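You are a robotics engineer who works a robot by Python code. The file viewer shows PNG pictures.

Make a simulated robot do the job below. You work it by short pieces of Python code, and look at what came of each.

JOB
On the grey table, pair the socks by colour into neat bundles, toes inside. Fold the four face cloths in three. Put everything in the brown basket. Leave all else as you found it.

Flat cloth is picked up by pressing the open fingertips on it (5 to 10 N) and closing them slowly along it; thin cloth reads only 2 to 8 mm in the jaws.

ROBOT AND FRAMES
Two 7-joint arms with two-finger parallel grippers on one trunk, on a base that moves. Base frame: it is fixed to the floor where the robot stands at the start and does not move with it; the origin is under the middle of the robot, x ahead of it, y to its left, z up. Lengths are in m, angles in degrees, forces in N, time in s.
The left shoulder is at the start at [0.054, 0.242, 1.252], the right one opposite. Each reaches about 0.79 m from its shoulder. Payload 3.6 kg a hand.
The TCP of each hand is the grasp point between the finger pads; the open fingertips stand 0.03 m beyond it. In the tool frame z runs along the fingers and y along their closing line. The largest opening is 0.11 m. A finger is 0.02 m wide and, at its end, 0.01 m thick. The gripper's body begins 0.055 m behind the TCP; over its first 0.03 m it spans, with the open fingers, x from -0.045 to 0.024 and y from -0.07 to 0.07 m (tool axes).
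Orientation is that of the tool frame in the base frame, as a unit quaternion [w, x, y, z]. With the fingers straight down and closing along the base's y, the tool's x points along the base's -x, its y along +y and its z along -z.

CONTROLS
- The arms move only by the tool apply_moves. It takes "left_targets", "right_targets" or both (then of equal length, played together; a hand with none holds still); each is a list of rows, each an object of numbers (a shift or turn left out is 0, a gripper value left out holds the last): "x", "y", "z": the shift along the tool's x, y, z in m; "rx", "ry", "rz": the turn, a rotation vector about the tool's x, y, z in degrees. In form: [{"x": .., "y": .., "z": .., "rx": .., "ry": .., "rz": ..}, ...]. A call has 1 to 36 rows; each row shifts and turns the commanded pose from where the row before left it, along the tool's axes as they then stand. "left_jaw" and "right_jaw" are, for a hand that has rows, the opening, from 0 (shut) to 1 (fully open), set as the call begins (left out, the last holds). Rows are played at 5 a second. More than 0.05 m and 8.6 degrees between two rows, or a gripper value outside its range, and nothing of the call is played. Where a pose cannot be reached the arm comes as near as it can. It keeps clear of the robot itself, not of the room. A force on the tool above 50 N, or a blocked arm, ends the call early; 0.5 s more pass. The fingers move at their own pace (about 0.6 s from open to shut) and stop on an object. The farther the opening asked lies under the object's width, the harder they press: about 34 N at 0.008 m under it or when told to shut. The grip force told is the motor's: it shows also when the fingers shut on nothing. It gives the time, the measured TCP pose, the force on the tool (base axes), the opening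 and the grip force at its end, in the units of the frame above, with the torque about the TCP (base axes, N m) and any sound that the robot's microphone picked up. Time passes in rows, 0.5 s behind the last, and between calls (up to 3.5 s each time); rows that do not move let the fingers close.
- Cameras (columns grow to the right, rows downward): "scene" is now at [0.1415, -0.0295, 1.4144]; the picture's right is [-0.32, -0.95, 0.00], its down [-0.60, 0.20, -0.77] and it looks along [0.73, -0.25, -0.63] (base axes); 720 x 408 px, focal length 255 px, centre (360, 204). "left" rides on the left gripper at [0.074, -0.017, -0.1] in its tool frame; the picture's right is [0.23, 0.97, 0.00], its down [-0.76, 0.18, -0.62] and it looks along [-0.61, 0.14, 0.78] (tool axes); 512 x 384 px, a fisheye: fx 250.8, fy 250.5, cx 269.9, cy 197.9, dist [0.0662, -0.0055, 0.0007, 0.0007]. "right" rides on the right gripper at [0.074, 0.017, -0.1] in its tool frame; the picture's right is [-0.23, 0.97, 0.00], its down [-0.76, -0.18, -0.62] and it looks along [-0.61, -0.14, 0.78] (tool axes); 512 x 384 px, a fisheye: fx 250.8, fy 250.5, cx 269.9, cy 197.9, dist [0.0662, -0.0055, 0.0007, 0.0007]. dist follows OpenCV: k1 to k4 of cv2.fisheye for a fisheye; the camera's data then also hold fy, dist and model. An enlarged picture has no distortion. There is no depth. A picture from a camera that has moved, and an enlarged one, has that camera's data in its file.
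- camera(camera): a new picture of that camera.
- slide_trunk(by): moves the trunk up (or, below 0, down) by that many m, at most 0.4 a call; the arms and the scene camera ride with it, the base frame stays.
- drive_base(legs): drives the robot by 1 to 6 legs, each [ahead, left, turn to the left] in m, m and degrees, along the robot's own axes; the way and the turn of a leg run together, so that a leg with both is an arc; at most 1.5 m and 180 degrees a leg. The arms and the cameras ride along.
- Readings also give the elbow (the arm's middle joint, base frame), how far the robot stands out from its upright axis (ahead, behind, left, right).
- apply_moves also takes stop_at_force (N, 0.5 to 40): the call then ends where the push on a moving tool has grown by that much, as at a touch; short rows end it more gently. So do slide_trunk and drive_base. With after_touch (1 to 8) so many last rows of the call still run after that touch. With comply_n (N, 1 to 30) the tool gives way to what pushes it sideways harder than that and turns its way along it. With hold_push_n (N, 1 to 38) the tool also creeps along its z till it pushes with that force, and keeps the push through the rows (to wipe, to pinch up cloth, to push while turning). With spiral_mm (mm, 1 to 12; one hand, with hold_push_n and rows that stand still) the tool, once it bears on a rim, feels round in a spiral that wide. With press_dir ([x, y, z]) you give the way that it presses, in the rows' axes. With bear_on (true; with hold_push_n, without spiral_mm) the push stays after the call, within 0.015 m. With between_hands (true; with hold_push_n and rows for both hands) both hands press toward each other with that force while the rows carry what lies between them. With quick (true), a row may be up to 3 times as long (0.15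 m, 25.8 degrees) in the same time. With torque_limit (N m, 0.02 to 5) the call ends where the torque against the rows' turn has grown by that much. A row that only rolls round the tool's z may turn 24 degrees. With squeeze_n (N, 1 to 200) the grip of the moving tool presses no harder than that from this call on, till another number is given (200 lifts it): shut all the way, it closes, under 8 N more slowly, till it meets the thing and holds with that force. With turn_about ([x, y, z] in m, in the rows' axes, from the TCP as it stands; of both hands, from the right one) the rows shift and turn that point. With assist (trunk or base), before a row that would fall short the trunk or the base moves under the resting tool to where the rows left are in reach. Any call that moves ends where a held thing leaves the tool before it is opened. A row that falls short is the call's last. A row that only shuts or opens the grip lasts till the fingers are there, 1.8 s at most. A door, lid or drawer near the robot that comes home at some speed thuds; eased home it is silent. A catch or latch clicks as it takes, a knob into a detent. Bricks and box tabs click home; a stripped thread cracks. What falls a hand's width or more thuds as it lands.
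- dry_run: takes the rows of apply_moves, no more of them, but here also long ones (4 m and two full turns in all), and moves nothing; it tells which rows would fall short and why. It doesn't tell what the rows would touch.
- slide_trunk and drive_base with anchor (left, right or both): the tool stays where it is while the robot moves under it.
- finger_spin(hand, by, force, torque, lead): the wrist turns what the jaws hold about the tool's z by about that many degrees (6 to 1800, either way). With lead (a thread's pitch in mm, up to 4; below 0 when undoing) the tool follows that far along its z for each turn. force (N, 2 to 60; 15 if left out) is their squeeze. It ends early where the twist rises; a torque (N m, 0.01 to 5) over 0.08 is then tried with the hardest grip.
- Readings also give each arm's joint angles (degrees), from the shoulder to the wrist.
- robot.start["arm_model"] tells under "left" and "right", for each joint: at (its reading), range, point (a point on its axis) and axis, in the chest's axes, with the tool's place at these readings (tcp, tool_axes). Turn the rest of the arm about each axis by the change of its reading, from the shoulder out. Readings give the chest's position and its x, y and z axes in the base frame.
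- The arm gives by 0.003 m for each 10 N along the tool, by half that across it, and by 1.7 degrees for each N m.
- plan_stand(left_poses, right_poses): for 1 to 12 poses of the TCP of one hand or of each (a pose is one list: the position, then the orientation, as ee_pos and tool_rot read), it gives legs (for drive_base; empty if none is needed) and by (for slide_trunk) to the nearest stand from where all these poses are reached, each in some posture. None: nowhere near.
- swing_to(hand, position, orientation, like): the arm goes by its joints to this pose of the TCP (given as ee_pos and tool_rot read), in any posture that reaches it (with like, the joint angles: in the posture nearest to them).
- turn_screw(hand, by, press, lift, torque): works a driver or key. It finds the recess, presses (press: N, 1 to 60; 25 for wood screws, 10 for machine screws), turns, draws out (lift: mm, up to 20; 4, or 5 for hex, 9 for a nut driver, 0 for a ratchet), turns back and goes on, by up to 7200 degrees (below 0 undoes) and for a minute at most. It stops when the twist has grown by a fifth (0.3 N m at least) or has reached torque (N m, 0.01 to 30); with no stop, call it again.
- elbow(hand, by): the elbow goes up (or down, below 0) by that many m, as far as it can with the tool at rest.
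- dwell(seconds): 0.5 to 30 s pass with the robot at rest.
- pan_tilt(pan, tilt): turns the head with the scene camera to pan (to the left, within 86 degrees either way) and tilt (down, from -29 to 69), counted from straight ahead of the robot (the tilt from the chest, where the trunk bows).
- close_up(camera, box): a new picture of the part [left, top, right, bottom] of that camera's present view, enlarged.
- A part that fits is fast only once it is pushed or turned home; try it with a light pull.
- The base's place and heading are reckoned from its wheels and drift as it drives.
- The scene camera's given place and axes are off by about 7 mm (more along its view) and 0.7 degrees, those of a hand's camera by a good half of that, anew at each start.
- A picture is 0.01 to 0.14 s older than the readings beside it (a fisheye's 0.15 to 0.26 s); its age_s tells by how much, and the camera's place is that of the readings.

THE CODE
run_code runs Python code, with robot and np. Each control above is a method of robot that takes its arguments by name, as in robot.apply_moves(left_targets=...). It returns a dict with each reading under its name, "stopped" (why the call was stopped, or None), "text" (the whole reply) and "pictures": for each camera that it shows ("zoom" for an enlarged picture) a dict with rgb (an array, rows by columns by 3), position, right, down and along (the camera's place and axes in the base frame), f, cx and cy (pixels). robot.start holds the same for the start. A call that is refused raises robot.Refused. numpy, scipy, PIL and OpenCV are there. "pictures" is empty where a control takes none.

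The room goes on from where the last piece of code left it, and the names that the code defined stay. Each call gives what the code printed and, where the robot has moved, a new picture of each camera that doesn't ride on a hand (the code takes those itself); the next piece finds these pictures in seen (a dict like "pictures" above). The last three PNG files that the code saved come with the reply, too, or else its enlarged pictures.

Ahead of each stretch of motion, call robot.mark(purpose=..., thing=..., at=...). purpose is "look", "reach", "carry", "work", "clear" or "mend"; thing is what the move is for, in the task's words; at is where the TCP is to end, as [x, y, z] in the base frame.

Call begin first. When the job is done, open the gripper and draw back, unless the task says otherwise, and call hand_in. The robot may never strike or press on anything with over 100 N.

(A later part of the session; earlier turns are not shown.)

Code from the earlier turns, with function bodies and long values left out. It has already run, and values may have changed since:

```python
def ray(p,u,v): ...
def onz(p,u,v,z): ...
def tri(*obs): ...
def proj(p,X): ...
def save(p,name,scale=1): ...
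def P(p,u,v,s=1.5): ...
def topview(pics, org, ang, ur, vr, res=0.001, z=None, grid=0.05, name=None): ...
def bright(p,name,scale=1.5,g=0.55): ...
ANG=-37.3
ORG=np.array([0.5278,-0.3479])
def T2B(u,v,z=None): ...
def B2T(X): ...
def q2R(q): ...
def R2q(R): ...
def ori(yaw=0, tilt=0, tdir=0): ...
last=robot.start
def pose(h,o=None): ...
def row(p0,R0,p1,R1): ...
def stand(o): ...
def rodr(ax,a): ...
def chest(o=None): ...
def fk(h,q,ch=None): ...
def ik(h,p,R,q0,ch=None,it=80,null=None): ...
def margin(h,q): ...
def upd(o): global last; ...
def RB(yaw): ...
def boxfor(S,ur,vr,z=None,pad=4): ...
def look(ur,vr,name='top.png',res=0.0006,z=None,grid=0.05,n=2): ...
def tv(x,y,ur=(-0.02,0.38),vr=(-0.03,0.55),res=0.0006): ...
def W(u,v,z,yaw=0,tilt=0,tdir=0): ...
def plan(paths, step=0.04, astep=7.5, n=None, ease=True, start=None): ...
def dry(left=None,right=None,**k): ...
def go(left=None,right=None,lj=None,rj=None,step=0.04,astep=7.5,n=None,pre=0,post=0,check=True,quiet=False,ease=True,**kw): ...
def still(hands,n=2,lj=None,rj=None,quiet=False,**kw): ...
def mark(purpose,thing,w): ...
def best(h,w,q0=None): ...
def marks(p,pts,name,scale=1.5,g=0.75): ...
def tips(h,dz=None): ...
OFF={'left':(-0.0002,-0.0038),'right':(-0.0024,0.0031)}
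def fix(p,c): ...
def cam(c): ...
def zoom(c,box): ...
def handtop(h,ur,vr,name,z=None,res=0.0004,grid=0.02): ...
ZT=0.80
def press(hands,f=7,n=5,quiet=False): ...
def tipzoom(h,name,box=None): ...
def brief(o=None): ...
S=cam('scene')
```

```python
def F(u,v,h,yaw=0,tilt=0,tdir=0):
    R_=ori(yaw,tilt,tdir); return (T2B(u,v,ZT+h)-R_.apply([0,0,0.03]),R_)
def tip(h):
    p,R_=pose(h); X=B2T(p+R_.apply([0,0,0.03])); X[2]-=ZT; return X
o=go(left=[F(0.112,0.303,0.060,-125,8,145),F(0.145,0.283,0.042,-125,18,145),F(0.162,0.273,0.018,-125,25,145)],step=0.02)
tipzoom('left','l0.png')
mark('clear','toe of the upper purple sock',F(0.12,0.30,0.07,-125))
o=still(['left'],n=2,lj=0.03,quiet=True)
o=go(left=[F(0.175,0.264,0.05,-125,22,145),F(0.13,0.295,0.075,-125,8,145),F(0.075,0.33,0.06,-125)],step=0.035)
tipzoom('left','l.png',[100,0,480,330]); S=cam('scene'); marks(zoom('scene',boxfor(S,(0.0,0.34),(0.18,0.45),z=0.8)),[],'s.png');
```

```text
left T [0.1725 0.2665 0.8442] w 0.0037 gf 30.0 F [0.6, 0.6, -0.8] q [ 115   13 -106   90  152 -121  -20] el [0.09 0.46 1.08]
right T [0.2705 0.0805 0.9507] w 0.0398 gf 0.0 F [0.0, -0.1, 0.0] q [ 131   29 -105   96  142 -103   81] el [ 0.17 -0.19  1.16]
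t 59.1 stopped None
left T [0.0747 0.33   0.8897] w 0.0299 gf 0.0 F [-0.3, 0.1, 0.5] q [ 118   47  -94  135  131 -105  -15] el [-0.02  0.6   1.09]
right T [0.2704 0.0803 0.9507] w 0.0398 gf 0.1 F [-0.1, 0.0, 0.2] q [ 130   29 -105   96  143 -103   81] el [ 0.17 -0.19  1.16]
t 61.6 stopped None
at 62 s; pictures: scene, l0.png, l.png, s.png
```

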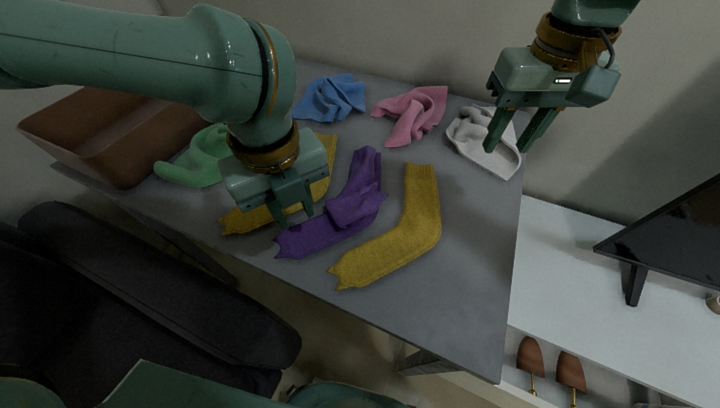

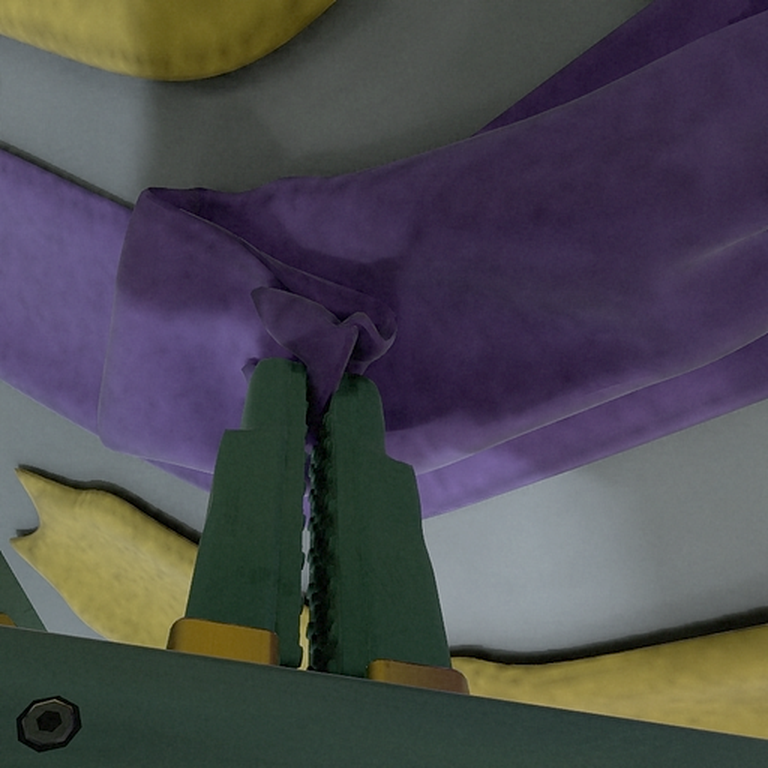

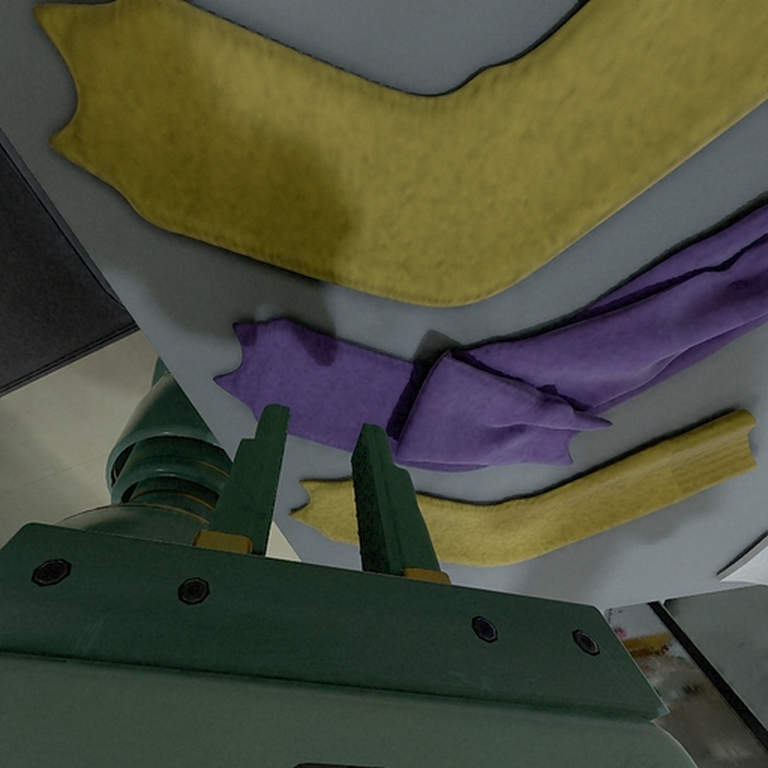

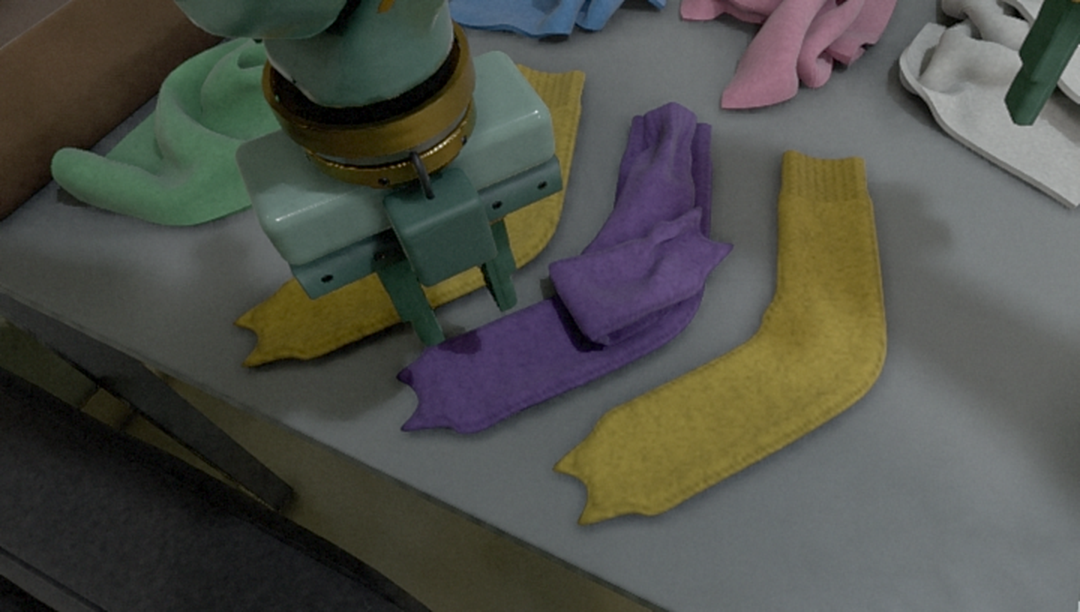

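```python
_=handtop('left',(-0.02,0.34),(0.16,0.44),'l.png',z=0.804,res=0.0005)
_=look((-0.02,0.34),(0.16,0.44),res=0.0005,z=0.81,grid=0.02,n=2)
```

```text
at 62 s; pictures: l.png, top.png
```

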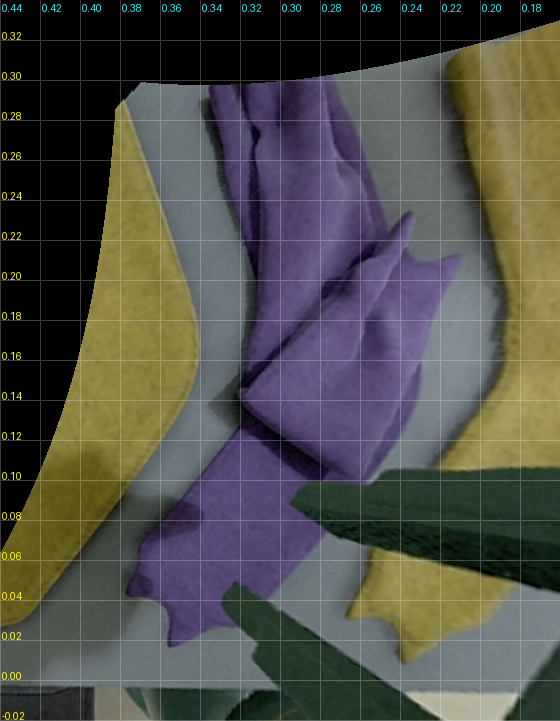

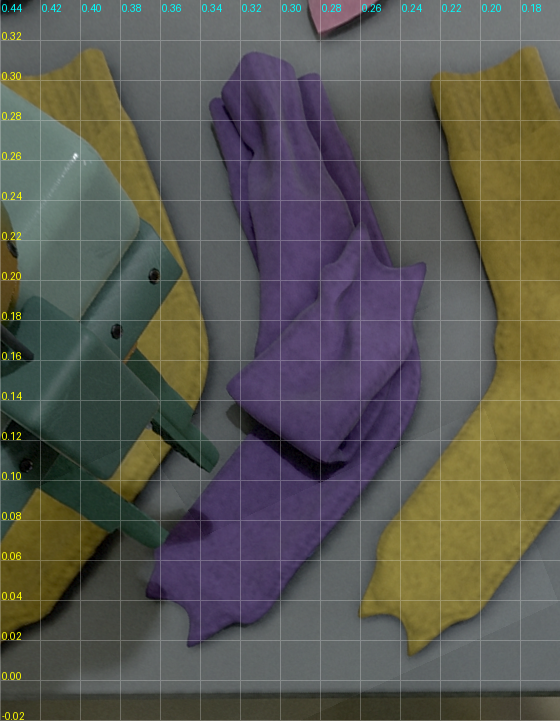

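```python
S=cam('scene'); L=cam('left')
def tri2(pa,a,za,pb,b,zb):
    ua=proj(pa,T2B(a[0],a[1],za)); ub=proj(pb,T2B(b[0],b[1],zb))
    X,e=tri((pa,*ua),(pb,*ub)); X=B2T(X); X[2]-=ZT; return X,e
for n,a,b in [('lh',(0.234,0.234),(0.228,0.259)),('rh',(0.213,0.21),(0.209,0.227)),('foldL',(0.143,0.321),(0.147,0.327)),('foldR',(0.099,0.258),(0.108,0.272)),('lowtoe',(0.017,0.355),(0.017,0.346)),('Y2',(0.009,0.239),(0.012,0.236)),('ridge',(0.195,0.265),(0.195,0.279))]:
    print(n,tri2(L,a,0.804,S,b,0.81))
marks(zoom('left',[290,170,440,260]),[],'l.png'); marks(zoom('scene',[315,170,405,240]),[],'s.png');
```

```text
lh (array([0.217 , 0.2549, 0.0257]), [0.0012, 0.0012])
rh (array([0.2037, 0.2255, 0.0182]), [0.0007, 0.0007])
foldL (array([0.1422, 0.3251, 0.015 ]), [0.0017, 0.0017])
foldR (array([0.1011, 0.2695, 0.0201]), [0.002, 0.002])
lowtoe (array([0.0175, 0.3526, 0.0007]), [0.0025, 0.0025])
Y2 (array([0.0112, 0.2383, 0.0048]), [0.0023, 0.0023])
ridge (array([0.188 , 0.2761, 0.019 ]), [0.0005, 0.0005])
at 62 s; pictures: l.png, s.png
```

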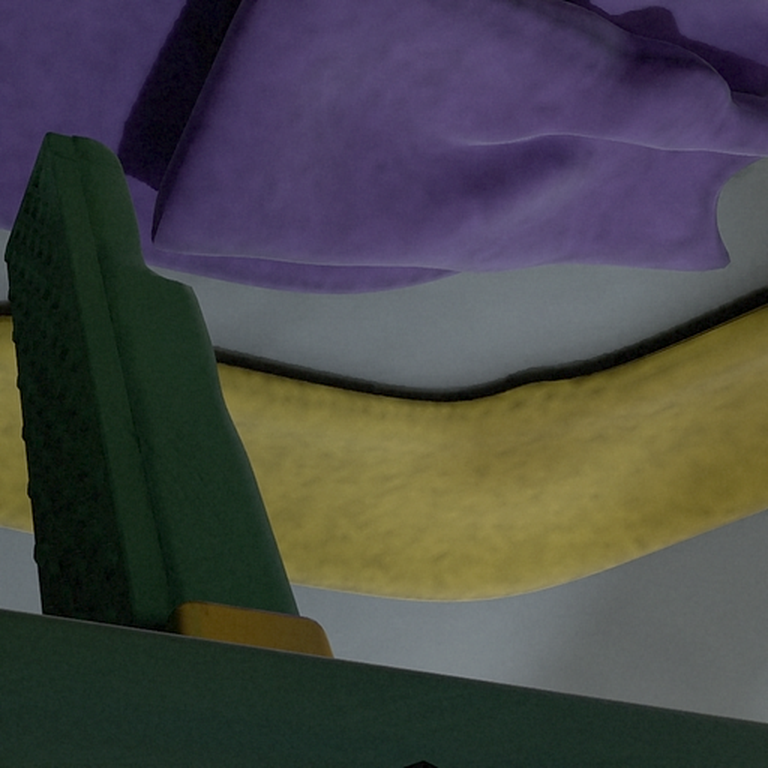

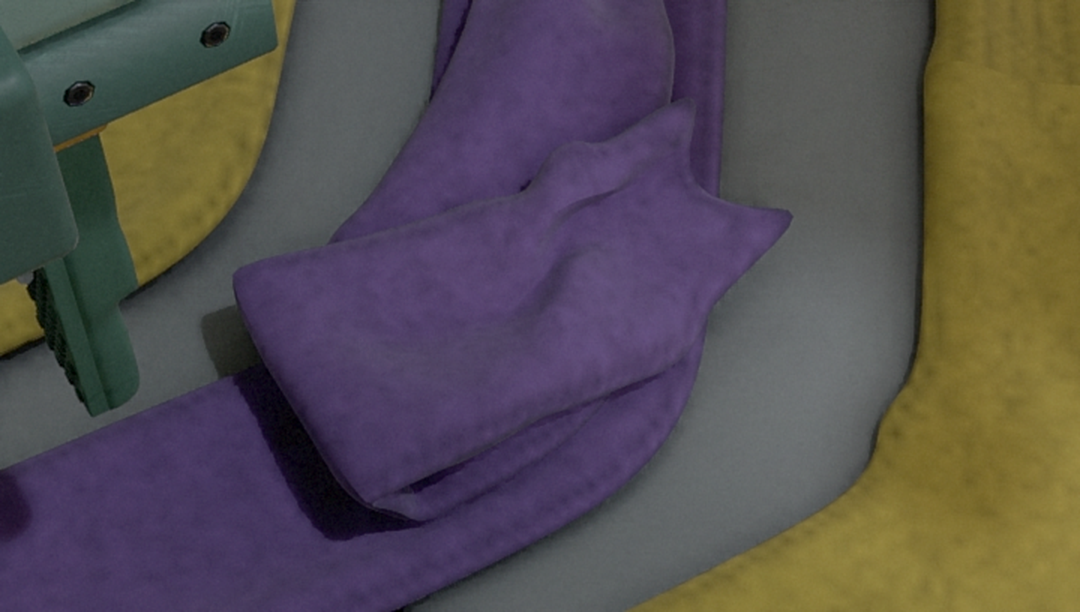

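```python
mark('mend','toe of the upper purple sock',F(0.181,0.261,0.008,-125))
o=go(left=[F(0.165,0.272,0.05,-125),F(0.181,0.261,0.022,-125)],lj=0.026,step=0.035,quiet=True)
press(['left'],f=5,n=6)
tipzoom('left','l0.png')
o=still(['left'],n=4,lj=0,hold_push_n=5,squeeze_n=25)
o=go(left=[F(0.178,0.266,0.028,-120),F(0.170,0.284,0.028,-100)],step=0.012)
tipzoom('left','l.png'); marks(zoom('scene',[305,160,415,250]),[],'s.png');
```

```text
left T [0.1813 0.2617 0.8385] w 0.0258 gf 0.1 F [-0.6, 0.3, 4.5] q [ 108   26  -95  108  122 -103  -22] el [0.06 0.52 1.05]
right T [0.2701 0.0802 0.9508] w 0.0398 gf 0.1 F [0.0, -0.1, 0.1] q [ 130   29 -105   96  142 -103   81] el [ 0.17 -0.19  1.16]
t 66.5 stopped None
left T [0.1811 0.2614 0.8385] w 0.0037 gf 21.4 F [0.5, 0.1, 5.0] q [ 108   26  -95  108  122 -103  -22] el [0.06 0.52 1.05]
right T [0.2702 0.0803 0.9508] w 0.0398 gf 0.0 F [0.1, -0.2, -0.1] q [ 130   29 -105   96  142 -103   81] el [ 0.17 -0.19  1.16]
t 68.2 stopped None
left T [0.1697 0.2844 0.8563] w 0.0037 gf 19.9 F [-0.4, 0.0, 0.3] q [ 114   31  -99  112  125 -100    1] el [0.04 0.54 1.08]
right T [0.2705 0.0802 0.9507] w 0.0398 gf 0.0 F [0.0, -0.1, 0.3] q [ 131   29 -105   96  143 -103   81] el [ 0.17 -0.19  1.16]
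t 69.9 stopped None
at 70 s; pictures: scene, l0.png, l.png, s.png
```

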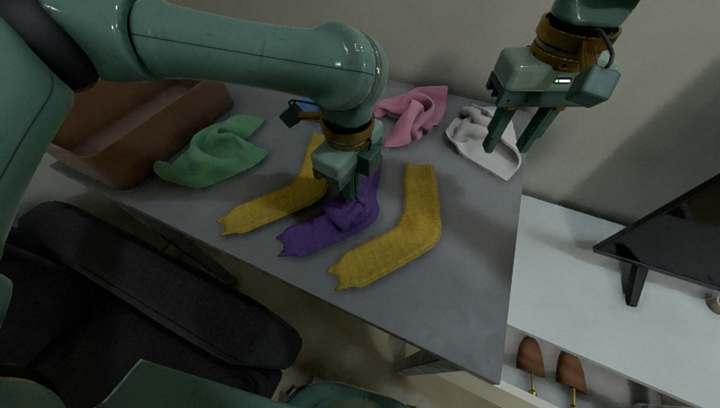

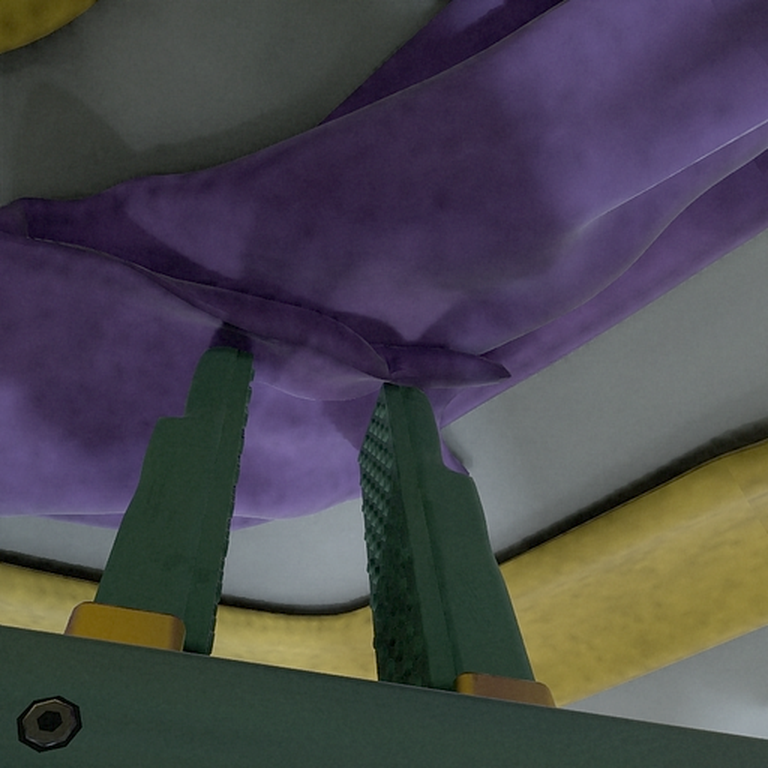

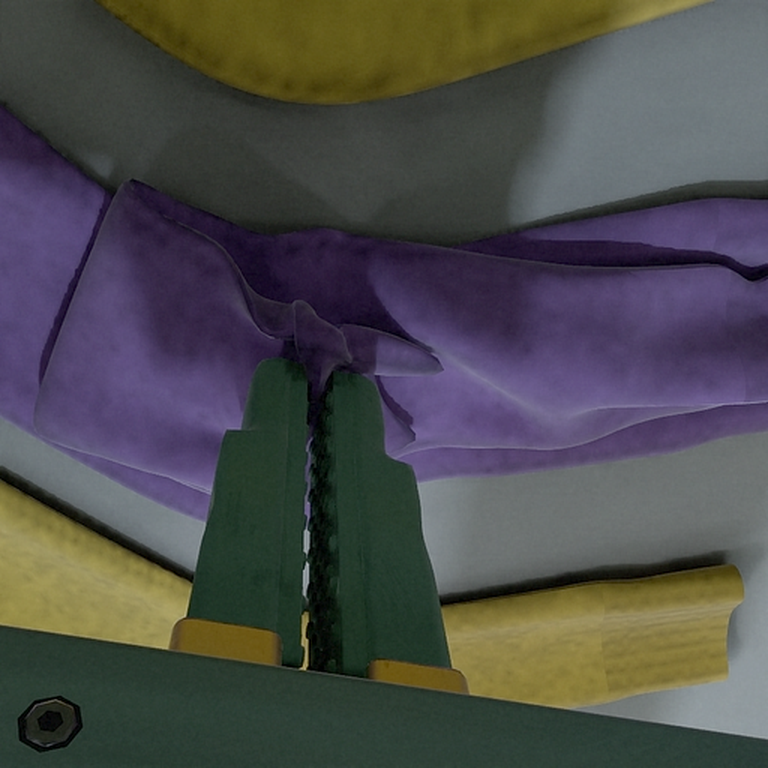

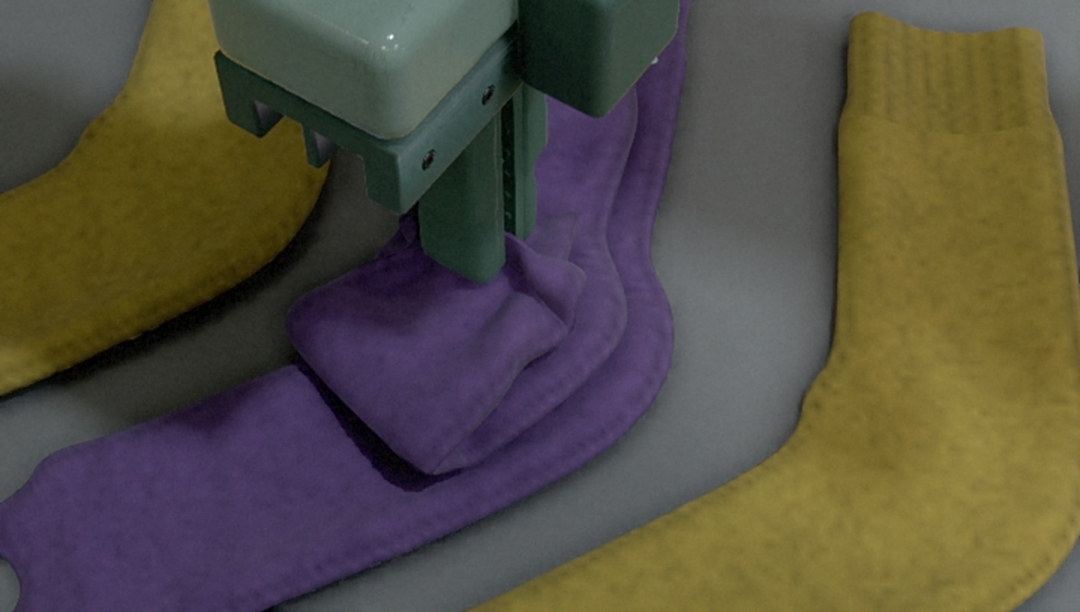

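```python
o=go(left=[F(0.170,0.282,0.015,-100)],step=0.012,quiet=True)
o=still(['left'],n=2,lj=0.026,quiet=True)
mark('reach','toe of the lower purple sock',F(0.058,0.340,0.003,-125))
o=go(left=[F(0.168,0.283,0.05,-103),F(0.11,0.31,0.062,-115),F(0.062,0.337,0.035,-125)],step=0.035)
_=handtop('left',(-0.02,0.26),(0.2,0.42),'l.png',z=0.804,res=0.0004)
marks(zoom('scene',[265,140,415,270]),[],'s.png');
```

```text
left T [0.0617 0.3385 0.8643] w 0.0255 gf 0.1 F [0.0, 0.2, 0.3] q [ 114   50  -96  138  125 -104  -15] el [-0.03  0.61  1.07]
right T [0.2704 0.0803 0.9507] w 0.0398 gf 0.0 F [-0.2, -0.1, 0.4] q [ 131   29 -105   96  143 -103   81] el [ 0.17 -0.19  1.16]
t 73.0 stopped None
at 73 s; pictures: scene, l.png, s.png
```

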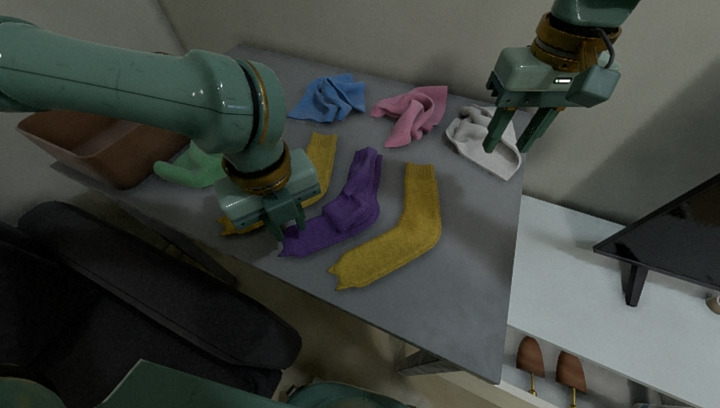

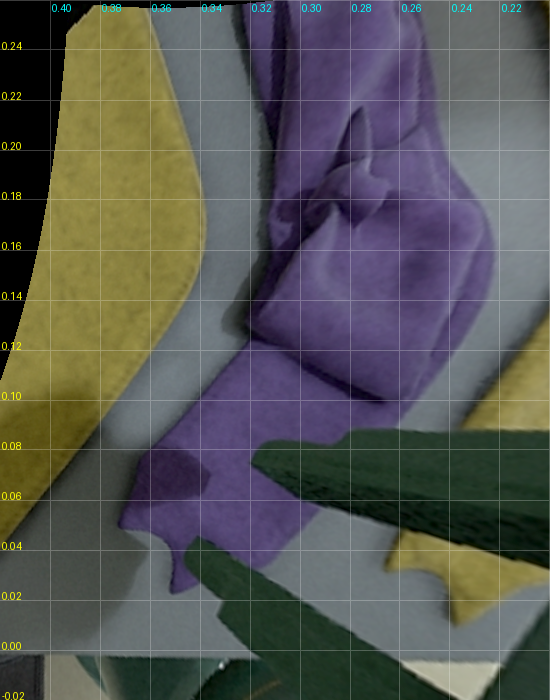

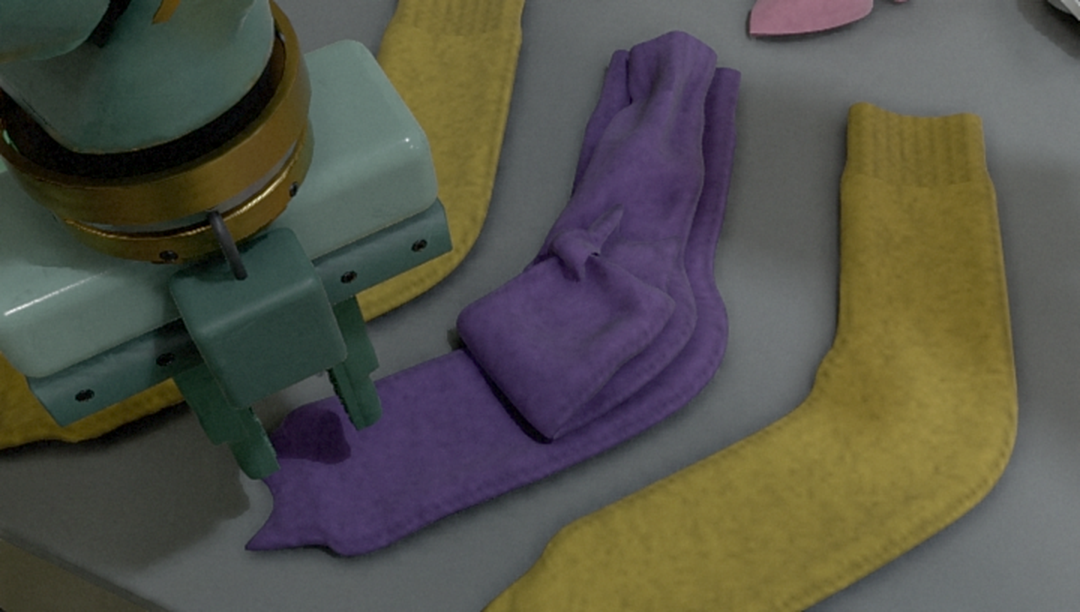

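```python
o=go(left=[F(0.058,0.341,0.014,-126)],lj=0.027,step=0.02,quiet=True)
press(['left'],f=7,n=5,quiet=True)
o=still(['left'],n=4,lj=0,hold_push_n=7,squeeze_n=25)
tipzoom('left','l0.png')
mark('work','toe of the lower purple sock',F(0.153,0.286,0.026,-104,20,166))
o=go(left=[F(0.074,0.329,0.040,-124),F(0.108,0.303,0.060,-117,7,155),F(0.138,0.290,0.049,-109,15,162),F(0.152,0.286,0.026,-104,20,166)],step=0.02)
tipzoom('left','l.png'); marks(zoom('scene',[295,150,415,250]),[],'s.png');
```

```text
left T [0.0583 0.3402 0.8336] w 0.0031 gf 20.8 F [0.2, -0.8, 6.8] q [ 109   50  -98  139  118 -102  -16] el [-0.03  0.62  1.05]
right T [0.2702 0.0801 0.9508] w 0.0398 gf 0.1 F [-0.1, 0.1, 0.2] q [ 130   29 -105   96  142 -103   81] el [ 0.17 -0.19  1.16]
t 77.7 stopped None
left T [0.1622 0.2843 0.8502] w 0.0031 gf 20.4 F [0.4, 0.5, -1.1] q [ 116   22 -106   97  148 -111   -7] el [0.07 0.5  1.09]
right T [0.2704 0.0803 0.9508] w 0.0398 gf 0.0 F [-0.2, -0.3, 0.1] q [ 131   29 -105   96  143 -103   81] el [ 0.17 -0.19  1.16]
t 79.9 stopped None
at 80 s; pictures: scene, l0.png, l.png, s.png
```

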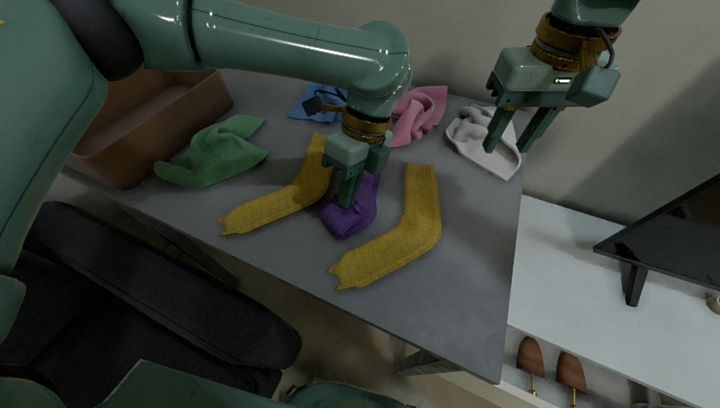

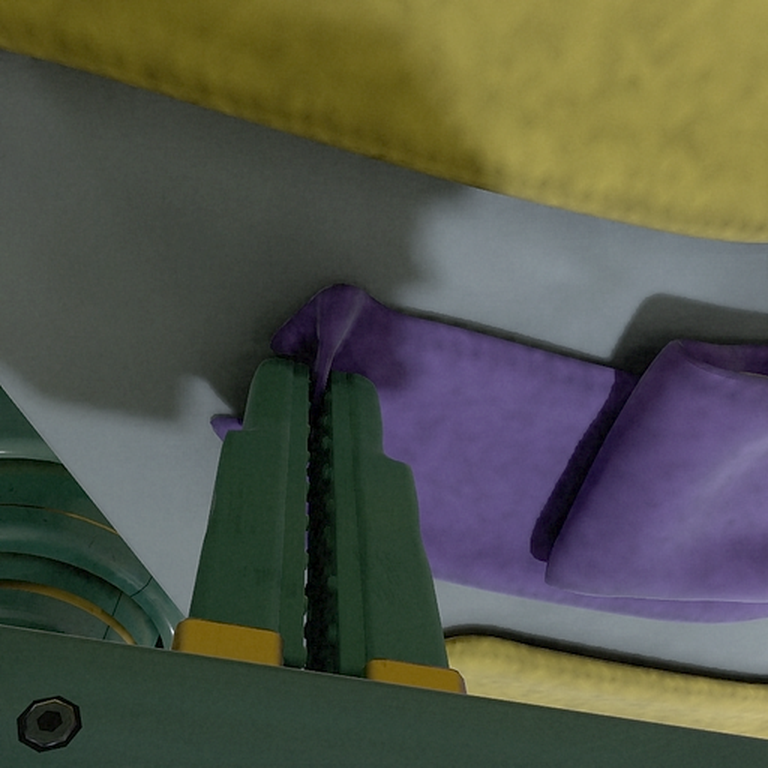

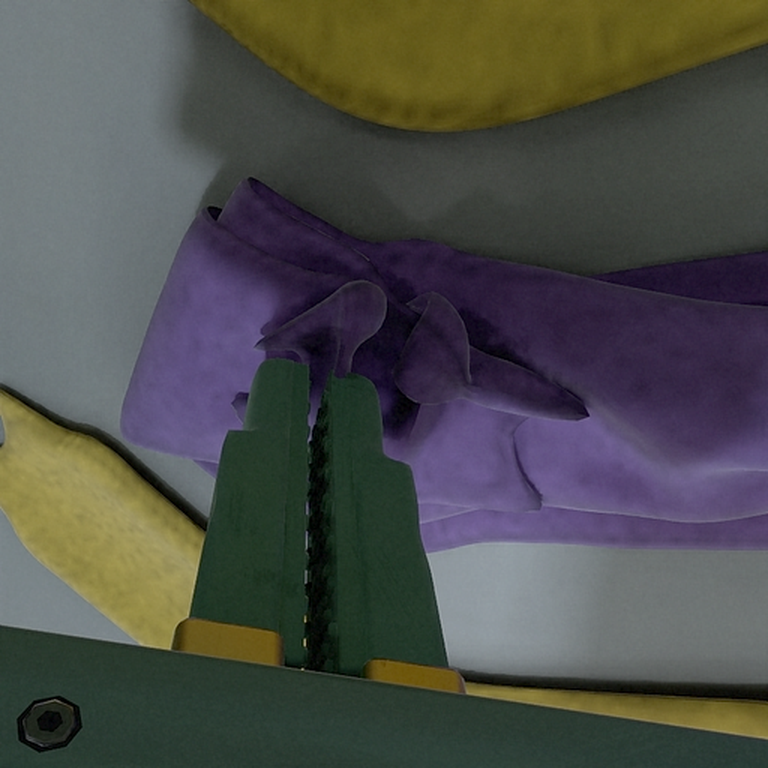

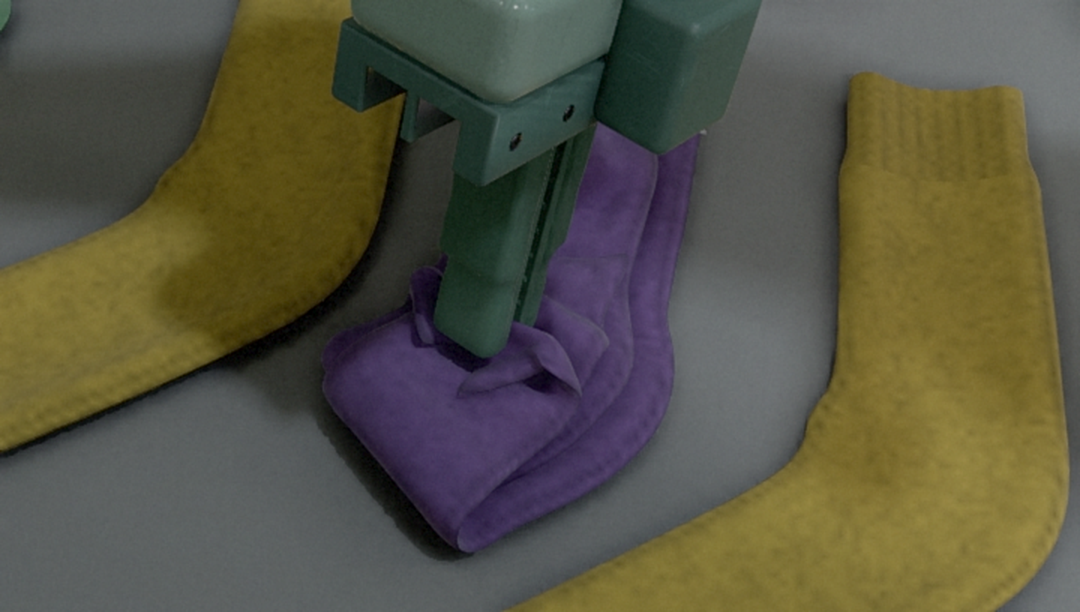

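```python
mark('reach','cuffs of the purple socks',F(0.28,0.305,0.01,-74))
o=still(['left'],n=2,lj=0.03,quiet=True)
o=go(left=[F(0.172,0.282,0.062,-102,18,166),F(0.23,0.295,0.075,-88,8,166),F(0.275,0.308,0.06,-75)],step=0.035)
_=handtop('left',(0.08,0.36),(0.2,0.40),'l.png',z=0.806,res=0.0004)
_=look((0.08,0.36),(0.2,0.40),res=0.0004,z=0.806,grid=0.02,n=2)
marks(zoom('scene',[295,130,415,250]),[],'s.png'); S=cam('scene'); L=cam('left')
```

```text
left T [0.2758 0.3083 0.8903] w 0.0299 gf 0.0 F [-0.2, -0.1, 0.2] q [ 120   22 -104   84  134 -100    4] el [0.06 0.5  1.11]
right T [0.2704 0.0802 0.9508] w 0.0398 gf 0.1 F [-0.2, -0.1, 0.3] q [ 131   29 -105   96  143 -103   81] el [ 0.17 -0.19  1.16]
t 82.6 stopped None
at 83 s; pictures: scene, l.png, top.png, s.png
```

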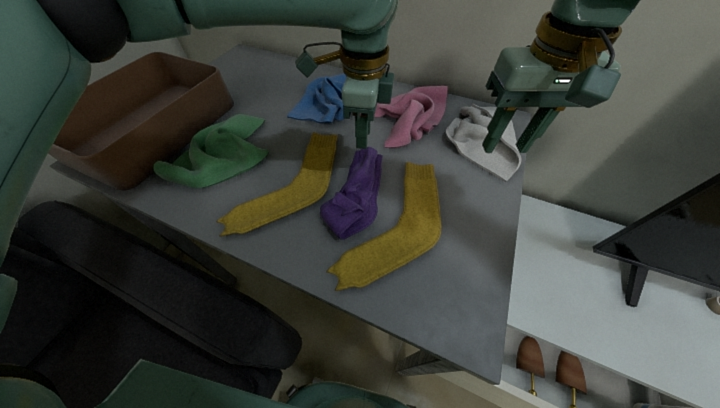

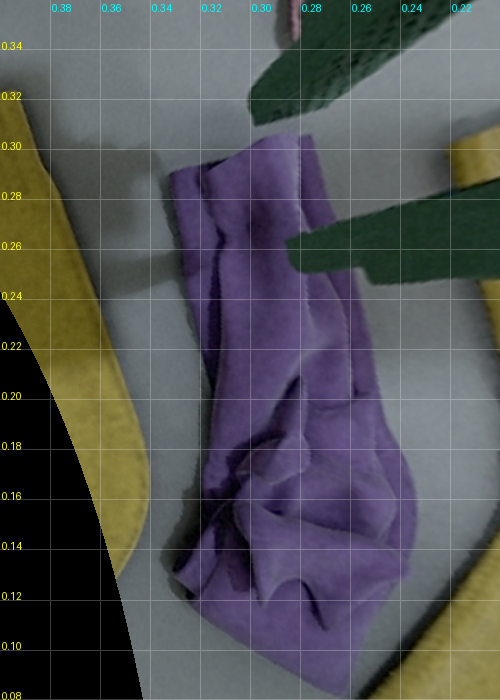

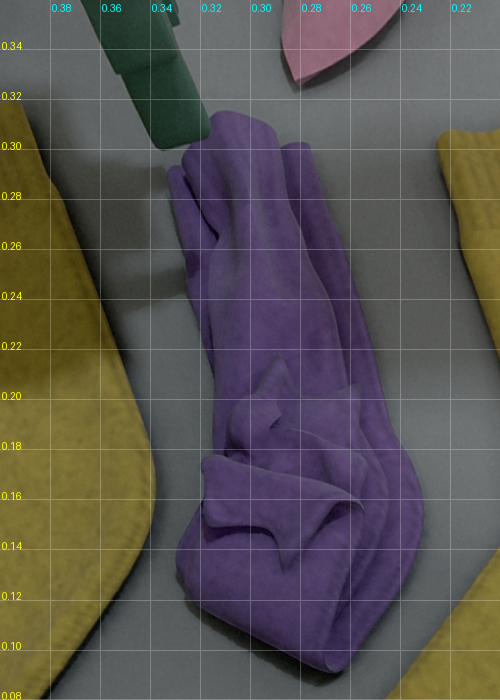

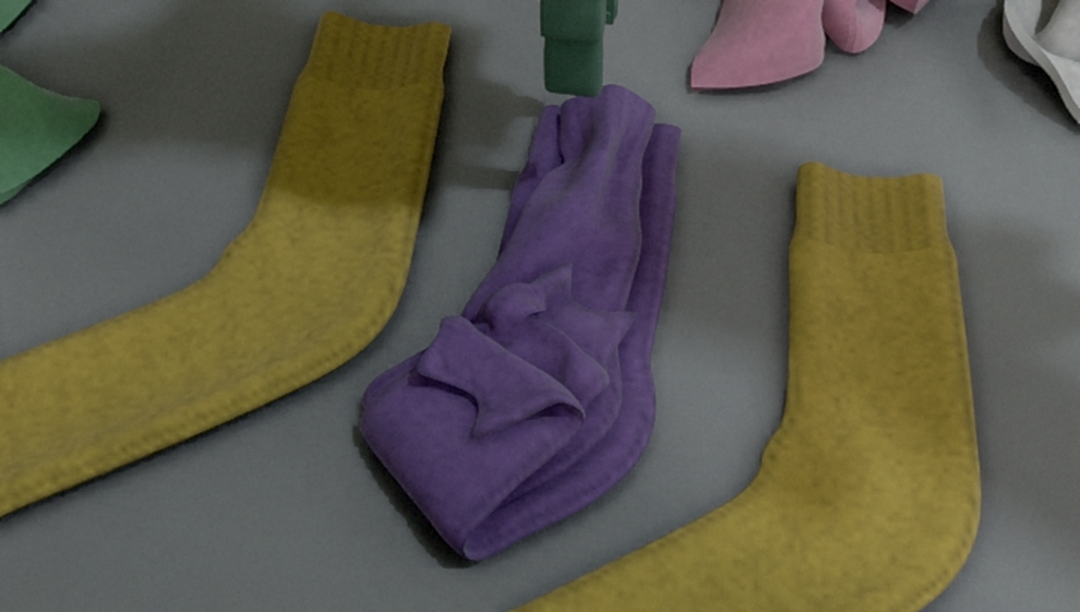

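```python
o=go(left=[F(0.287,0.300,0.022,-77)],lj=0.026,step=0.025,quiet=True)
press(['left'],f=6,n=7,quiet=True)
tipzoom('left','l1.png')
o=still(['left'],n=4,lj=0,hold_push_n=6,squeeze_n=25)
tipzoom('left','l0.png')
mark('work','cuff of the upper purple sock',F(0.14,0.287,0.036,-88,20,2))
o=go(left=[F(0.270,0.297,0.040,-77),F(0.235,0.290,0.068,-79,5,10)],step=0.02)
tipzoom('left','l.png');
```

```text
left T [0.2863 0.2987 0.8376] w 0.0037 gf 21.1 F [-1.2, 1.2, 6.2] q [ 113   20 -103   80  127  -96    0] el [0.07 0.49 1.07]
right T [0.27   0.0802 0.9509] w 0.0398 gf 0.1 F [-0.2, 0.4, 0.2] q [ 130   29 -105   96  142 -103   81] el [ 0.17 -0.19  1.16]
t 87.8 stopped None
left T [0.232  0.2901 0.8947] w 0.0037 gf 20.6 F [-0.1, 0.1, 0.4] q [ 122   26 -103  100  126  -96   12] el [0.05 0.52 1.12]
right T [0.2704 0.0803 0.9507] w 0.0398 gf 0.2 F [0.1, 0.1, 0.4] q [ 131   29 -105   96  143 -103   81] el [ 0.17 -0.19  1.16]
t 89.5 stopped None
at 89 s; pictures: scene, l1.png, l0.png, l.png
```

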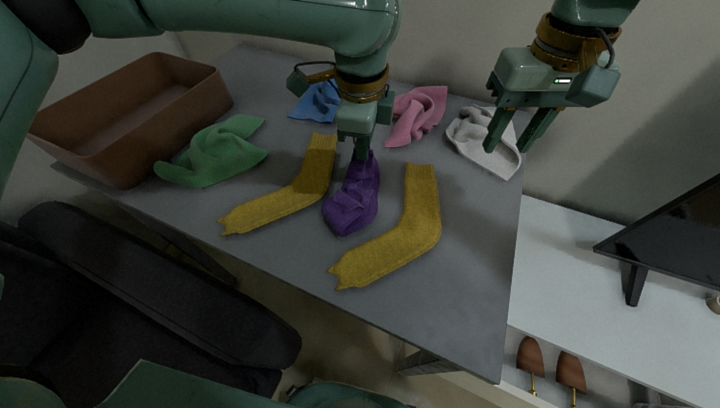

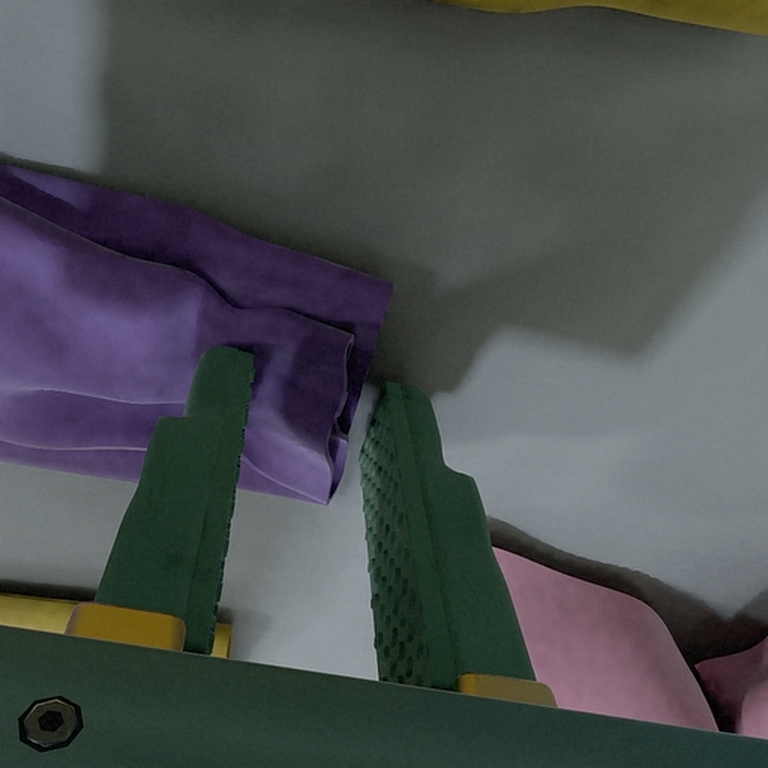

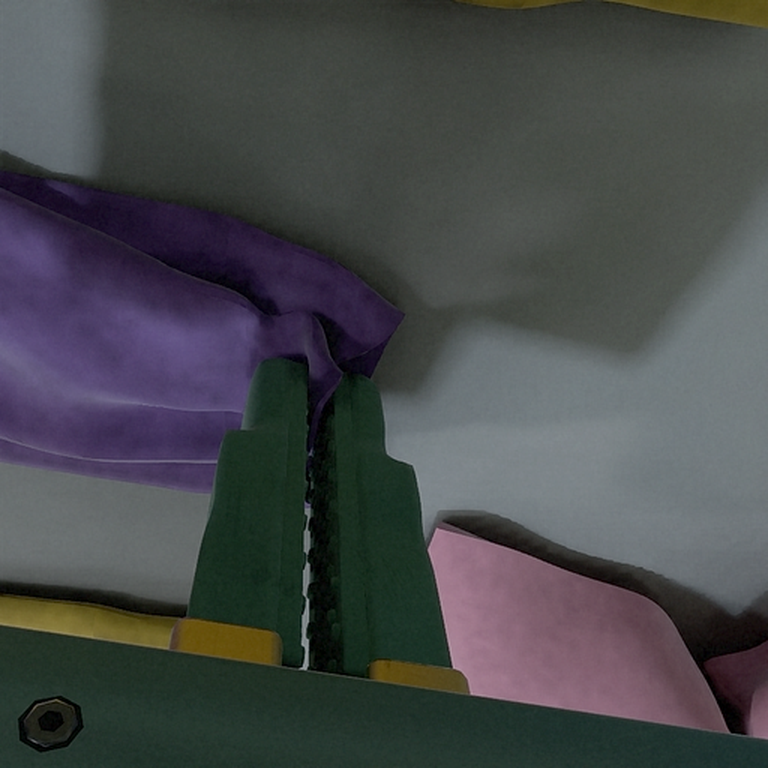

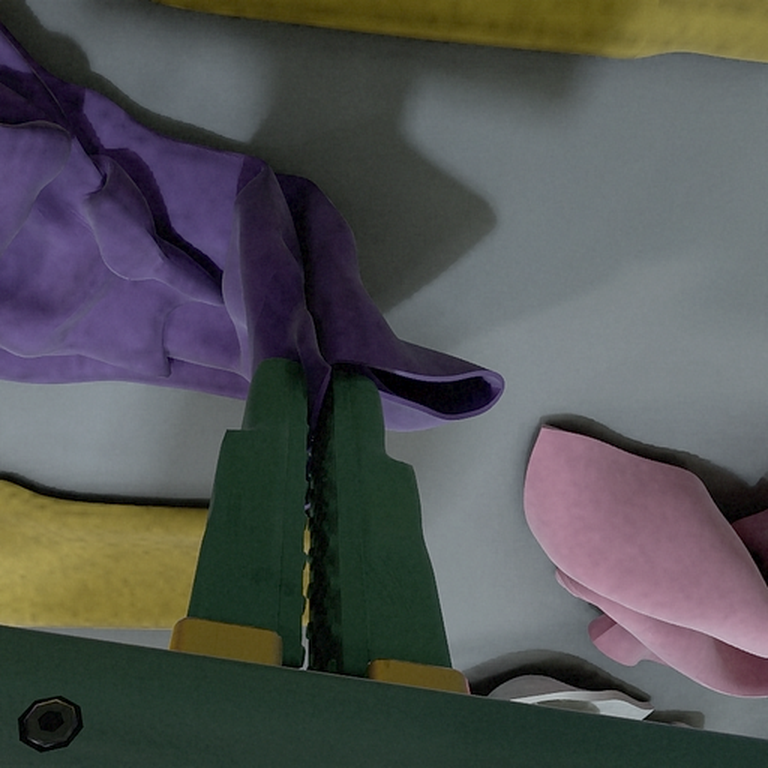

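```python
o=go(left=[F(0.19,0.287,0.078,-82,10,5),F(0.15,0.287,0.060,-86,16,2),F(0.130,0.288,0.038,-88,20,2)],step=0.02)
tipzoom('left','l.png',[150,30,450,330]); marks(zoom('scene',[295,150,415,250]),[],'s.png');
```

```text
left T [0.1199 0.2875 0.8674] w 0.0037 gf 20.7 F [-0.4, -0.6, 1.3] q [ 123   36 -107  138  101  -92   33] el [0.02 0.56 1.12]
right T [0.2705 0.0802 0.9507] w 0.0398 gf 0.1 F [-0.2, -0.2, 0.0] q [ 131   29 -105   96  143 -103   81] el [ 0.17 -0.19  1.16]
t 91.5 stopped None
at 92 s; pictures: scene, l.png, s.png
```

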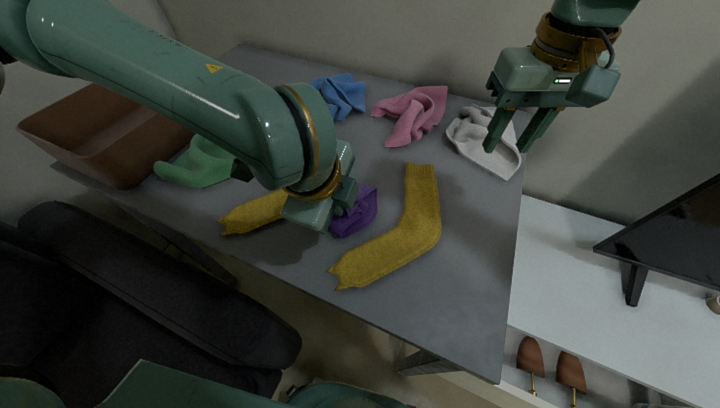

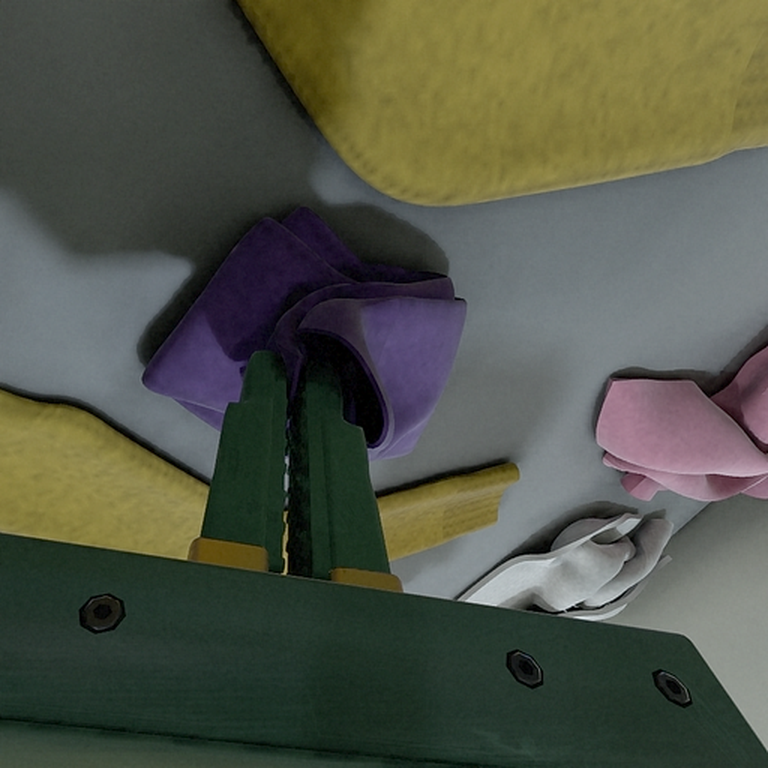

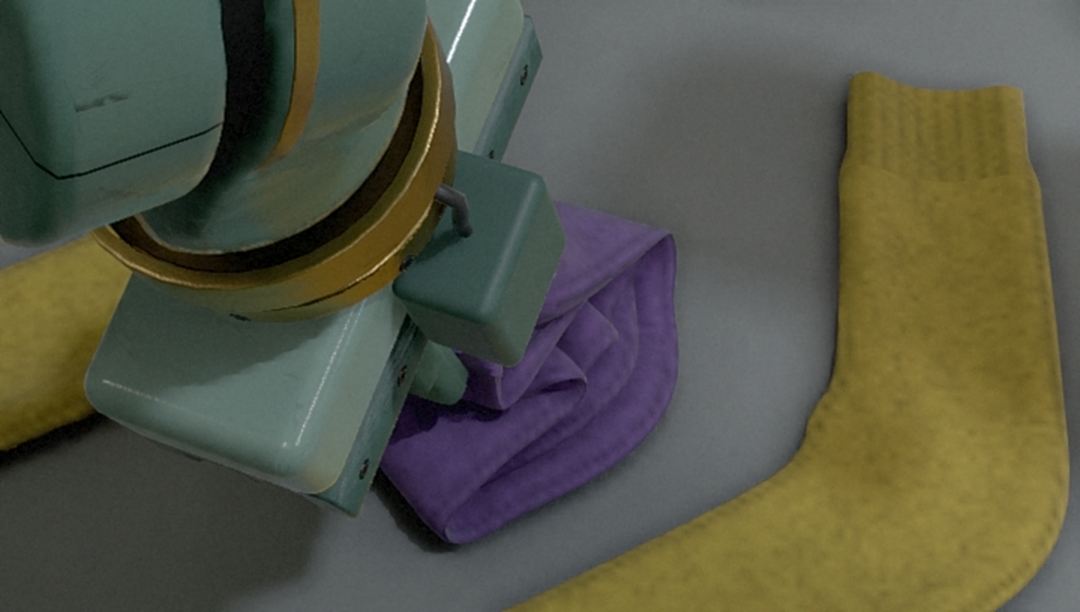

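```python
o=go(left=[F(0.113,0.280,0.026,-88,20,2)],step=0.012,quiet=True)
tipzoom('left','l0.png',[150,30,450,330])
mark('clear','purple sock bundle',F(0.12,0.33,0.1,-70))
o=still(['left'],n=2,lj=0.018,quiet=True)
o=go(left=[F(0.098,0.281,0.062,-88,18,2),F(0.125,0.32,0.10,-88,5,2)],step=0.03)
tipzoom('left','l.png',[150,30,450,330]); marks(zoom('scene',[295,150,415,250]),[],'s.png');
```

```text
left T [0.1219 0.3197 0.9298] w 0.0177 gf 0.1 F [0.1, -0.2, 0.4] q [ 132   41 -103  126  132  -98   14] el [-0.01  0.58  1.15]
right T [0.2703 0.0803 0.9508] w 0.0398 gf 0.0 F [-0.2, 0.3, 0.4] q [ 131   29 -105   96  143 -103   81] el [ 0.17 -0.19  1.16]
t 96.6 stopped None
at 97 s; pictures: scene, l0.png, l.png, s.png
```

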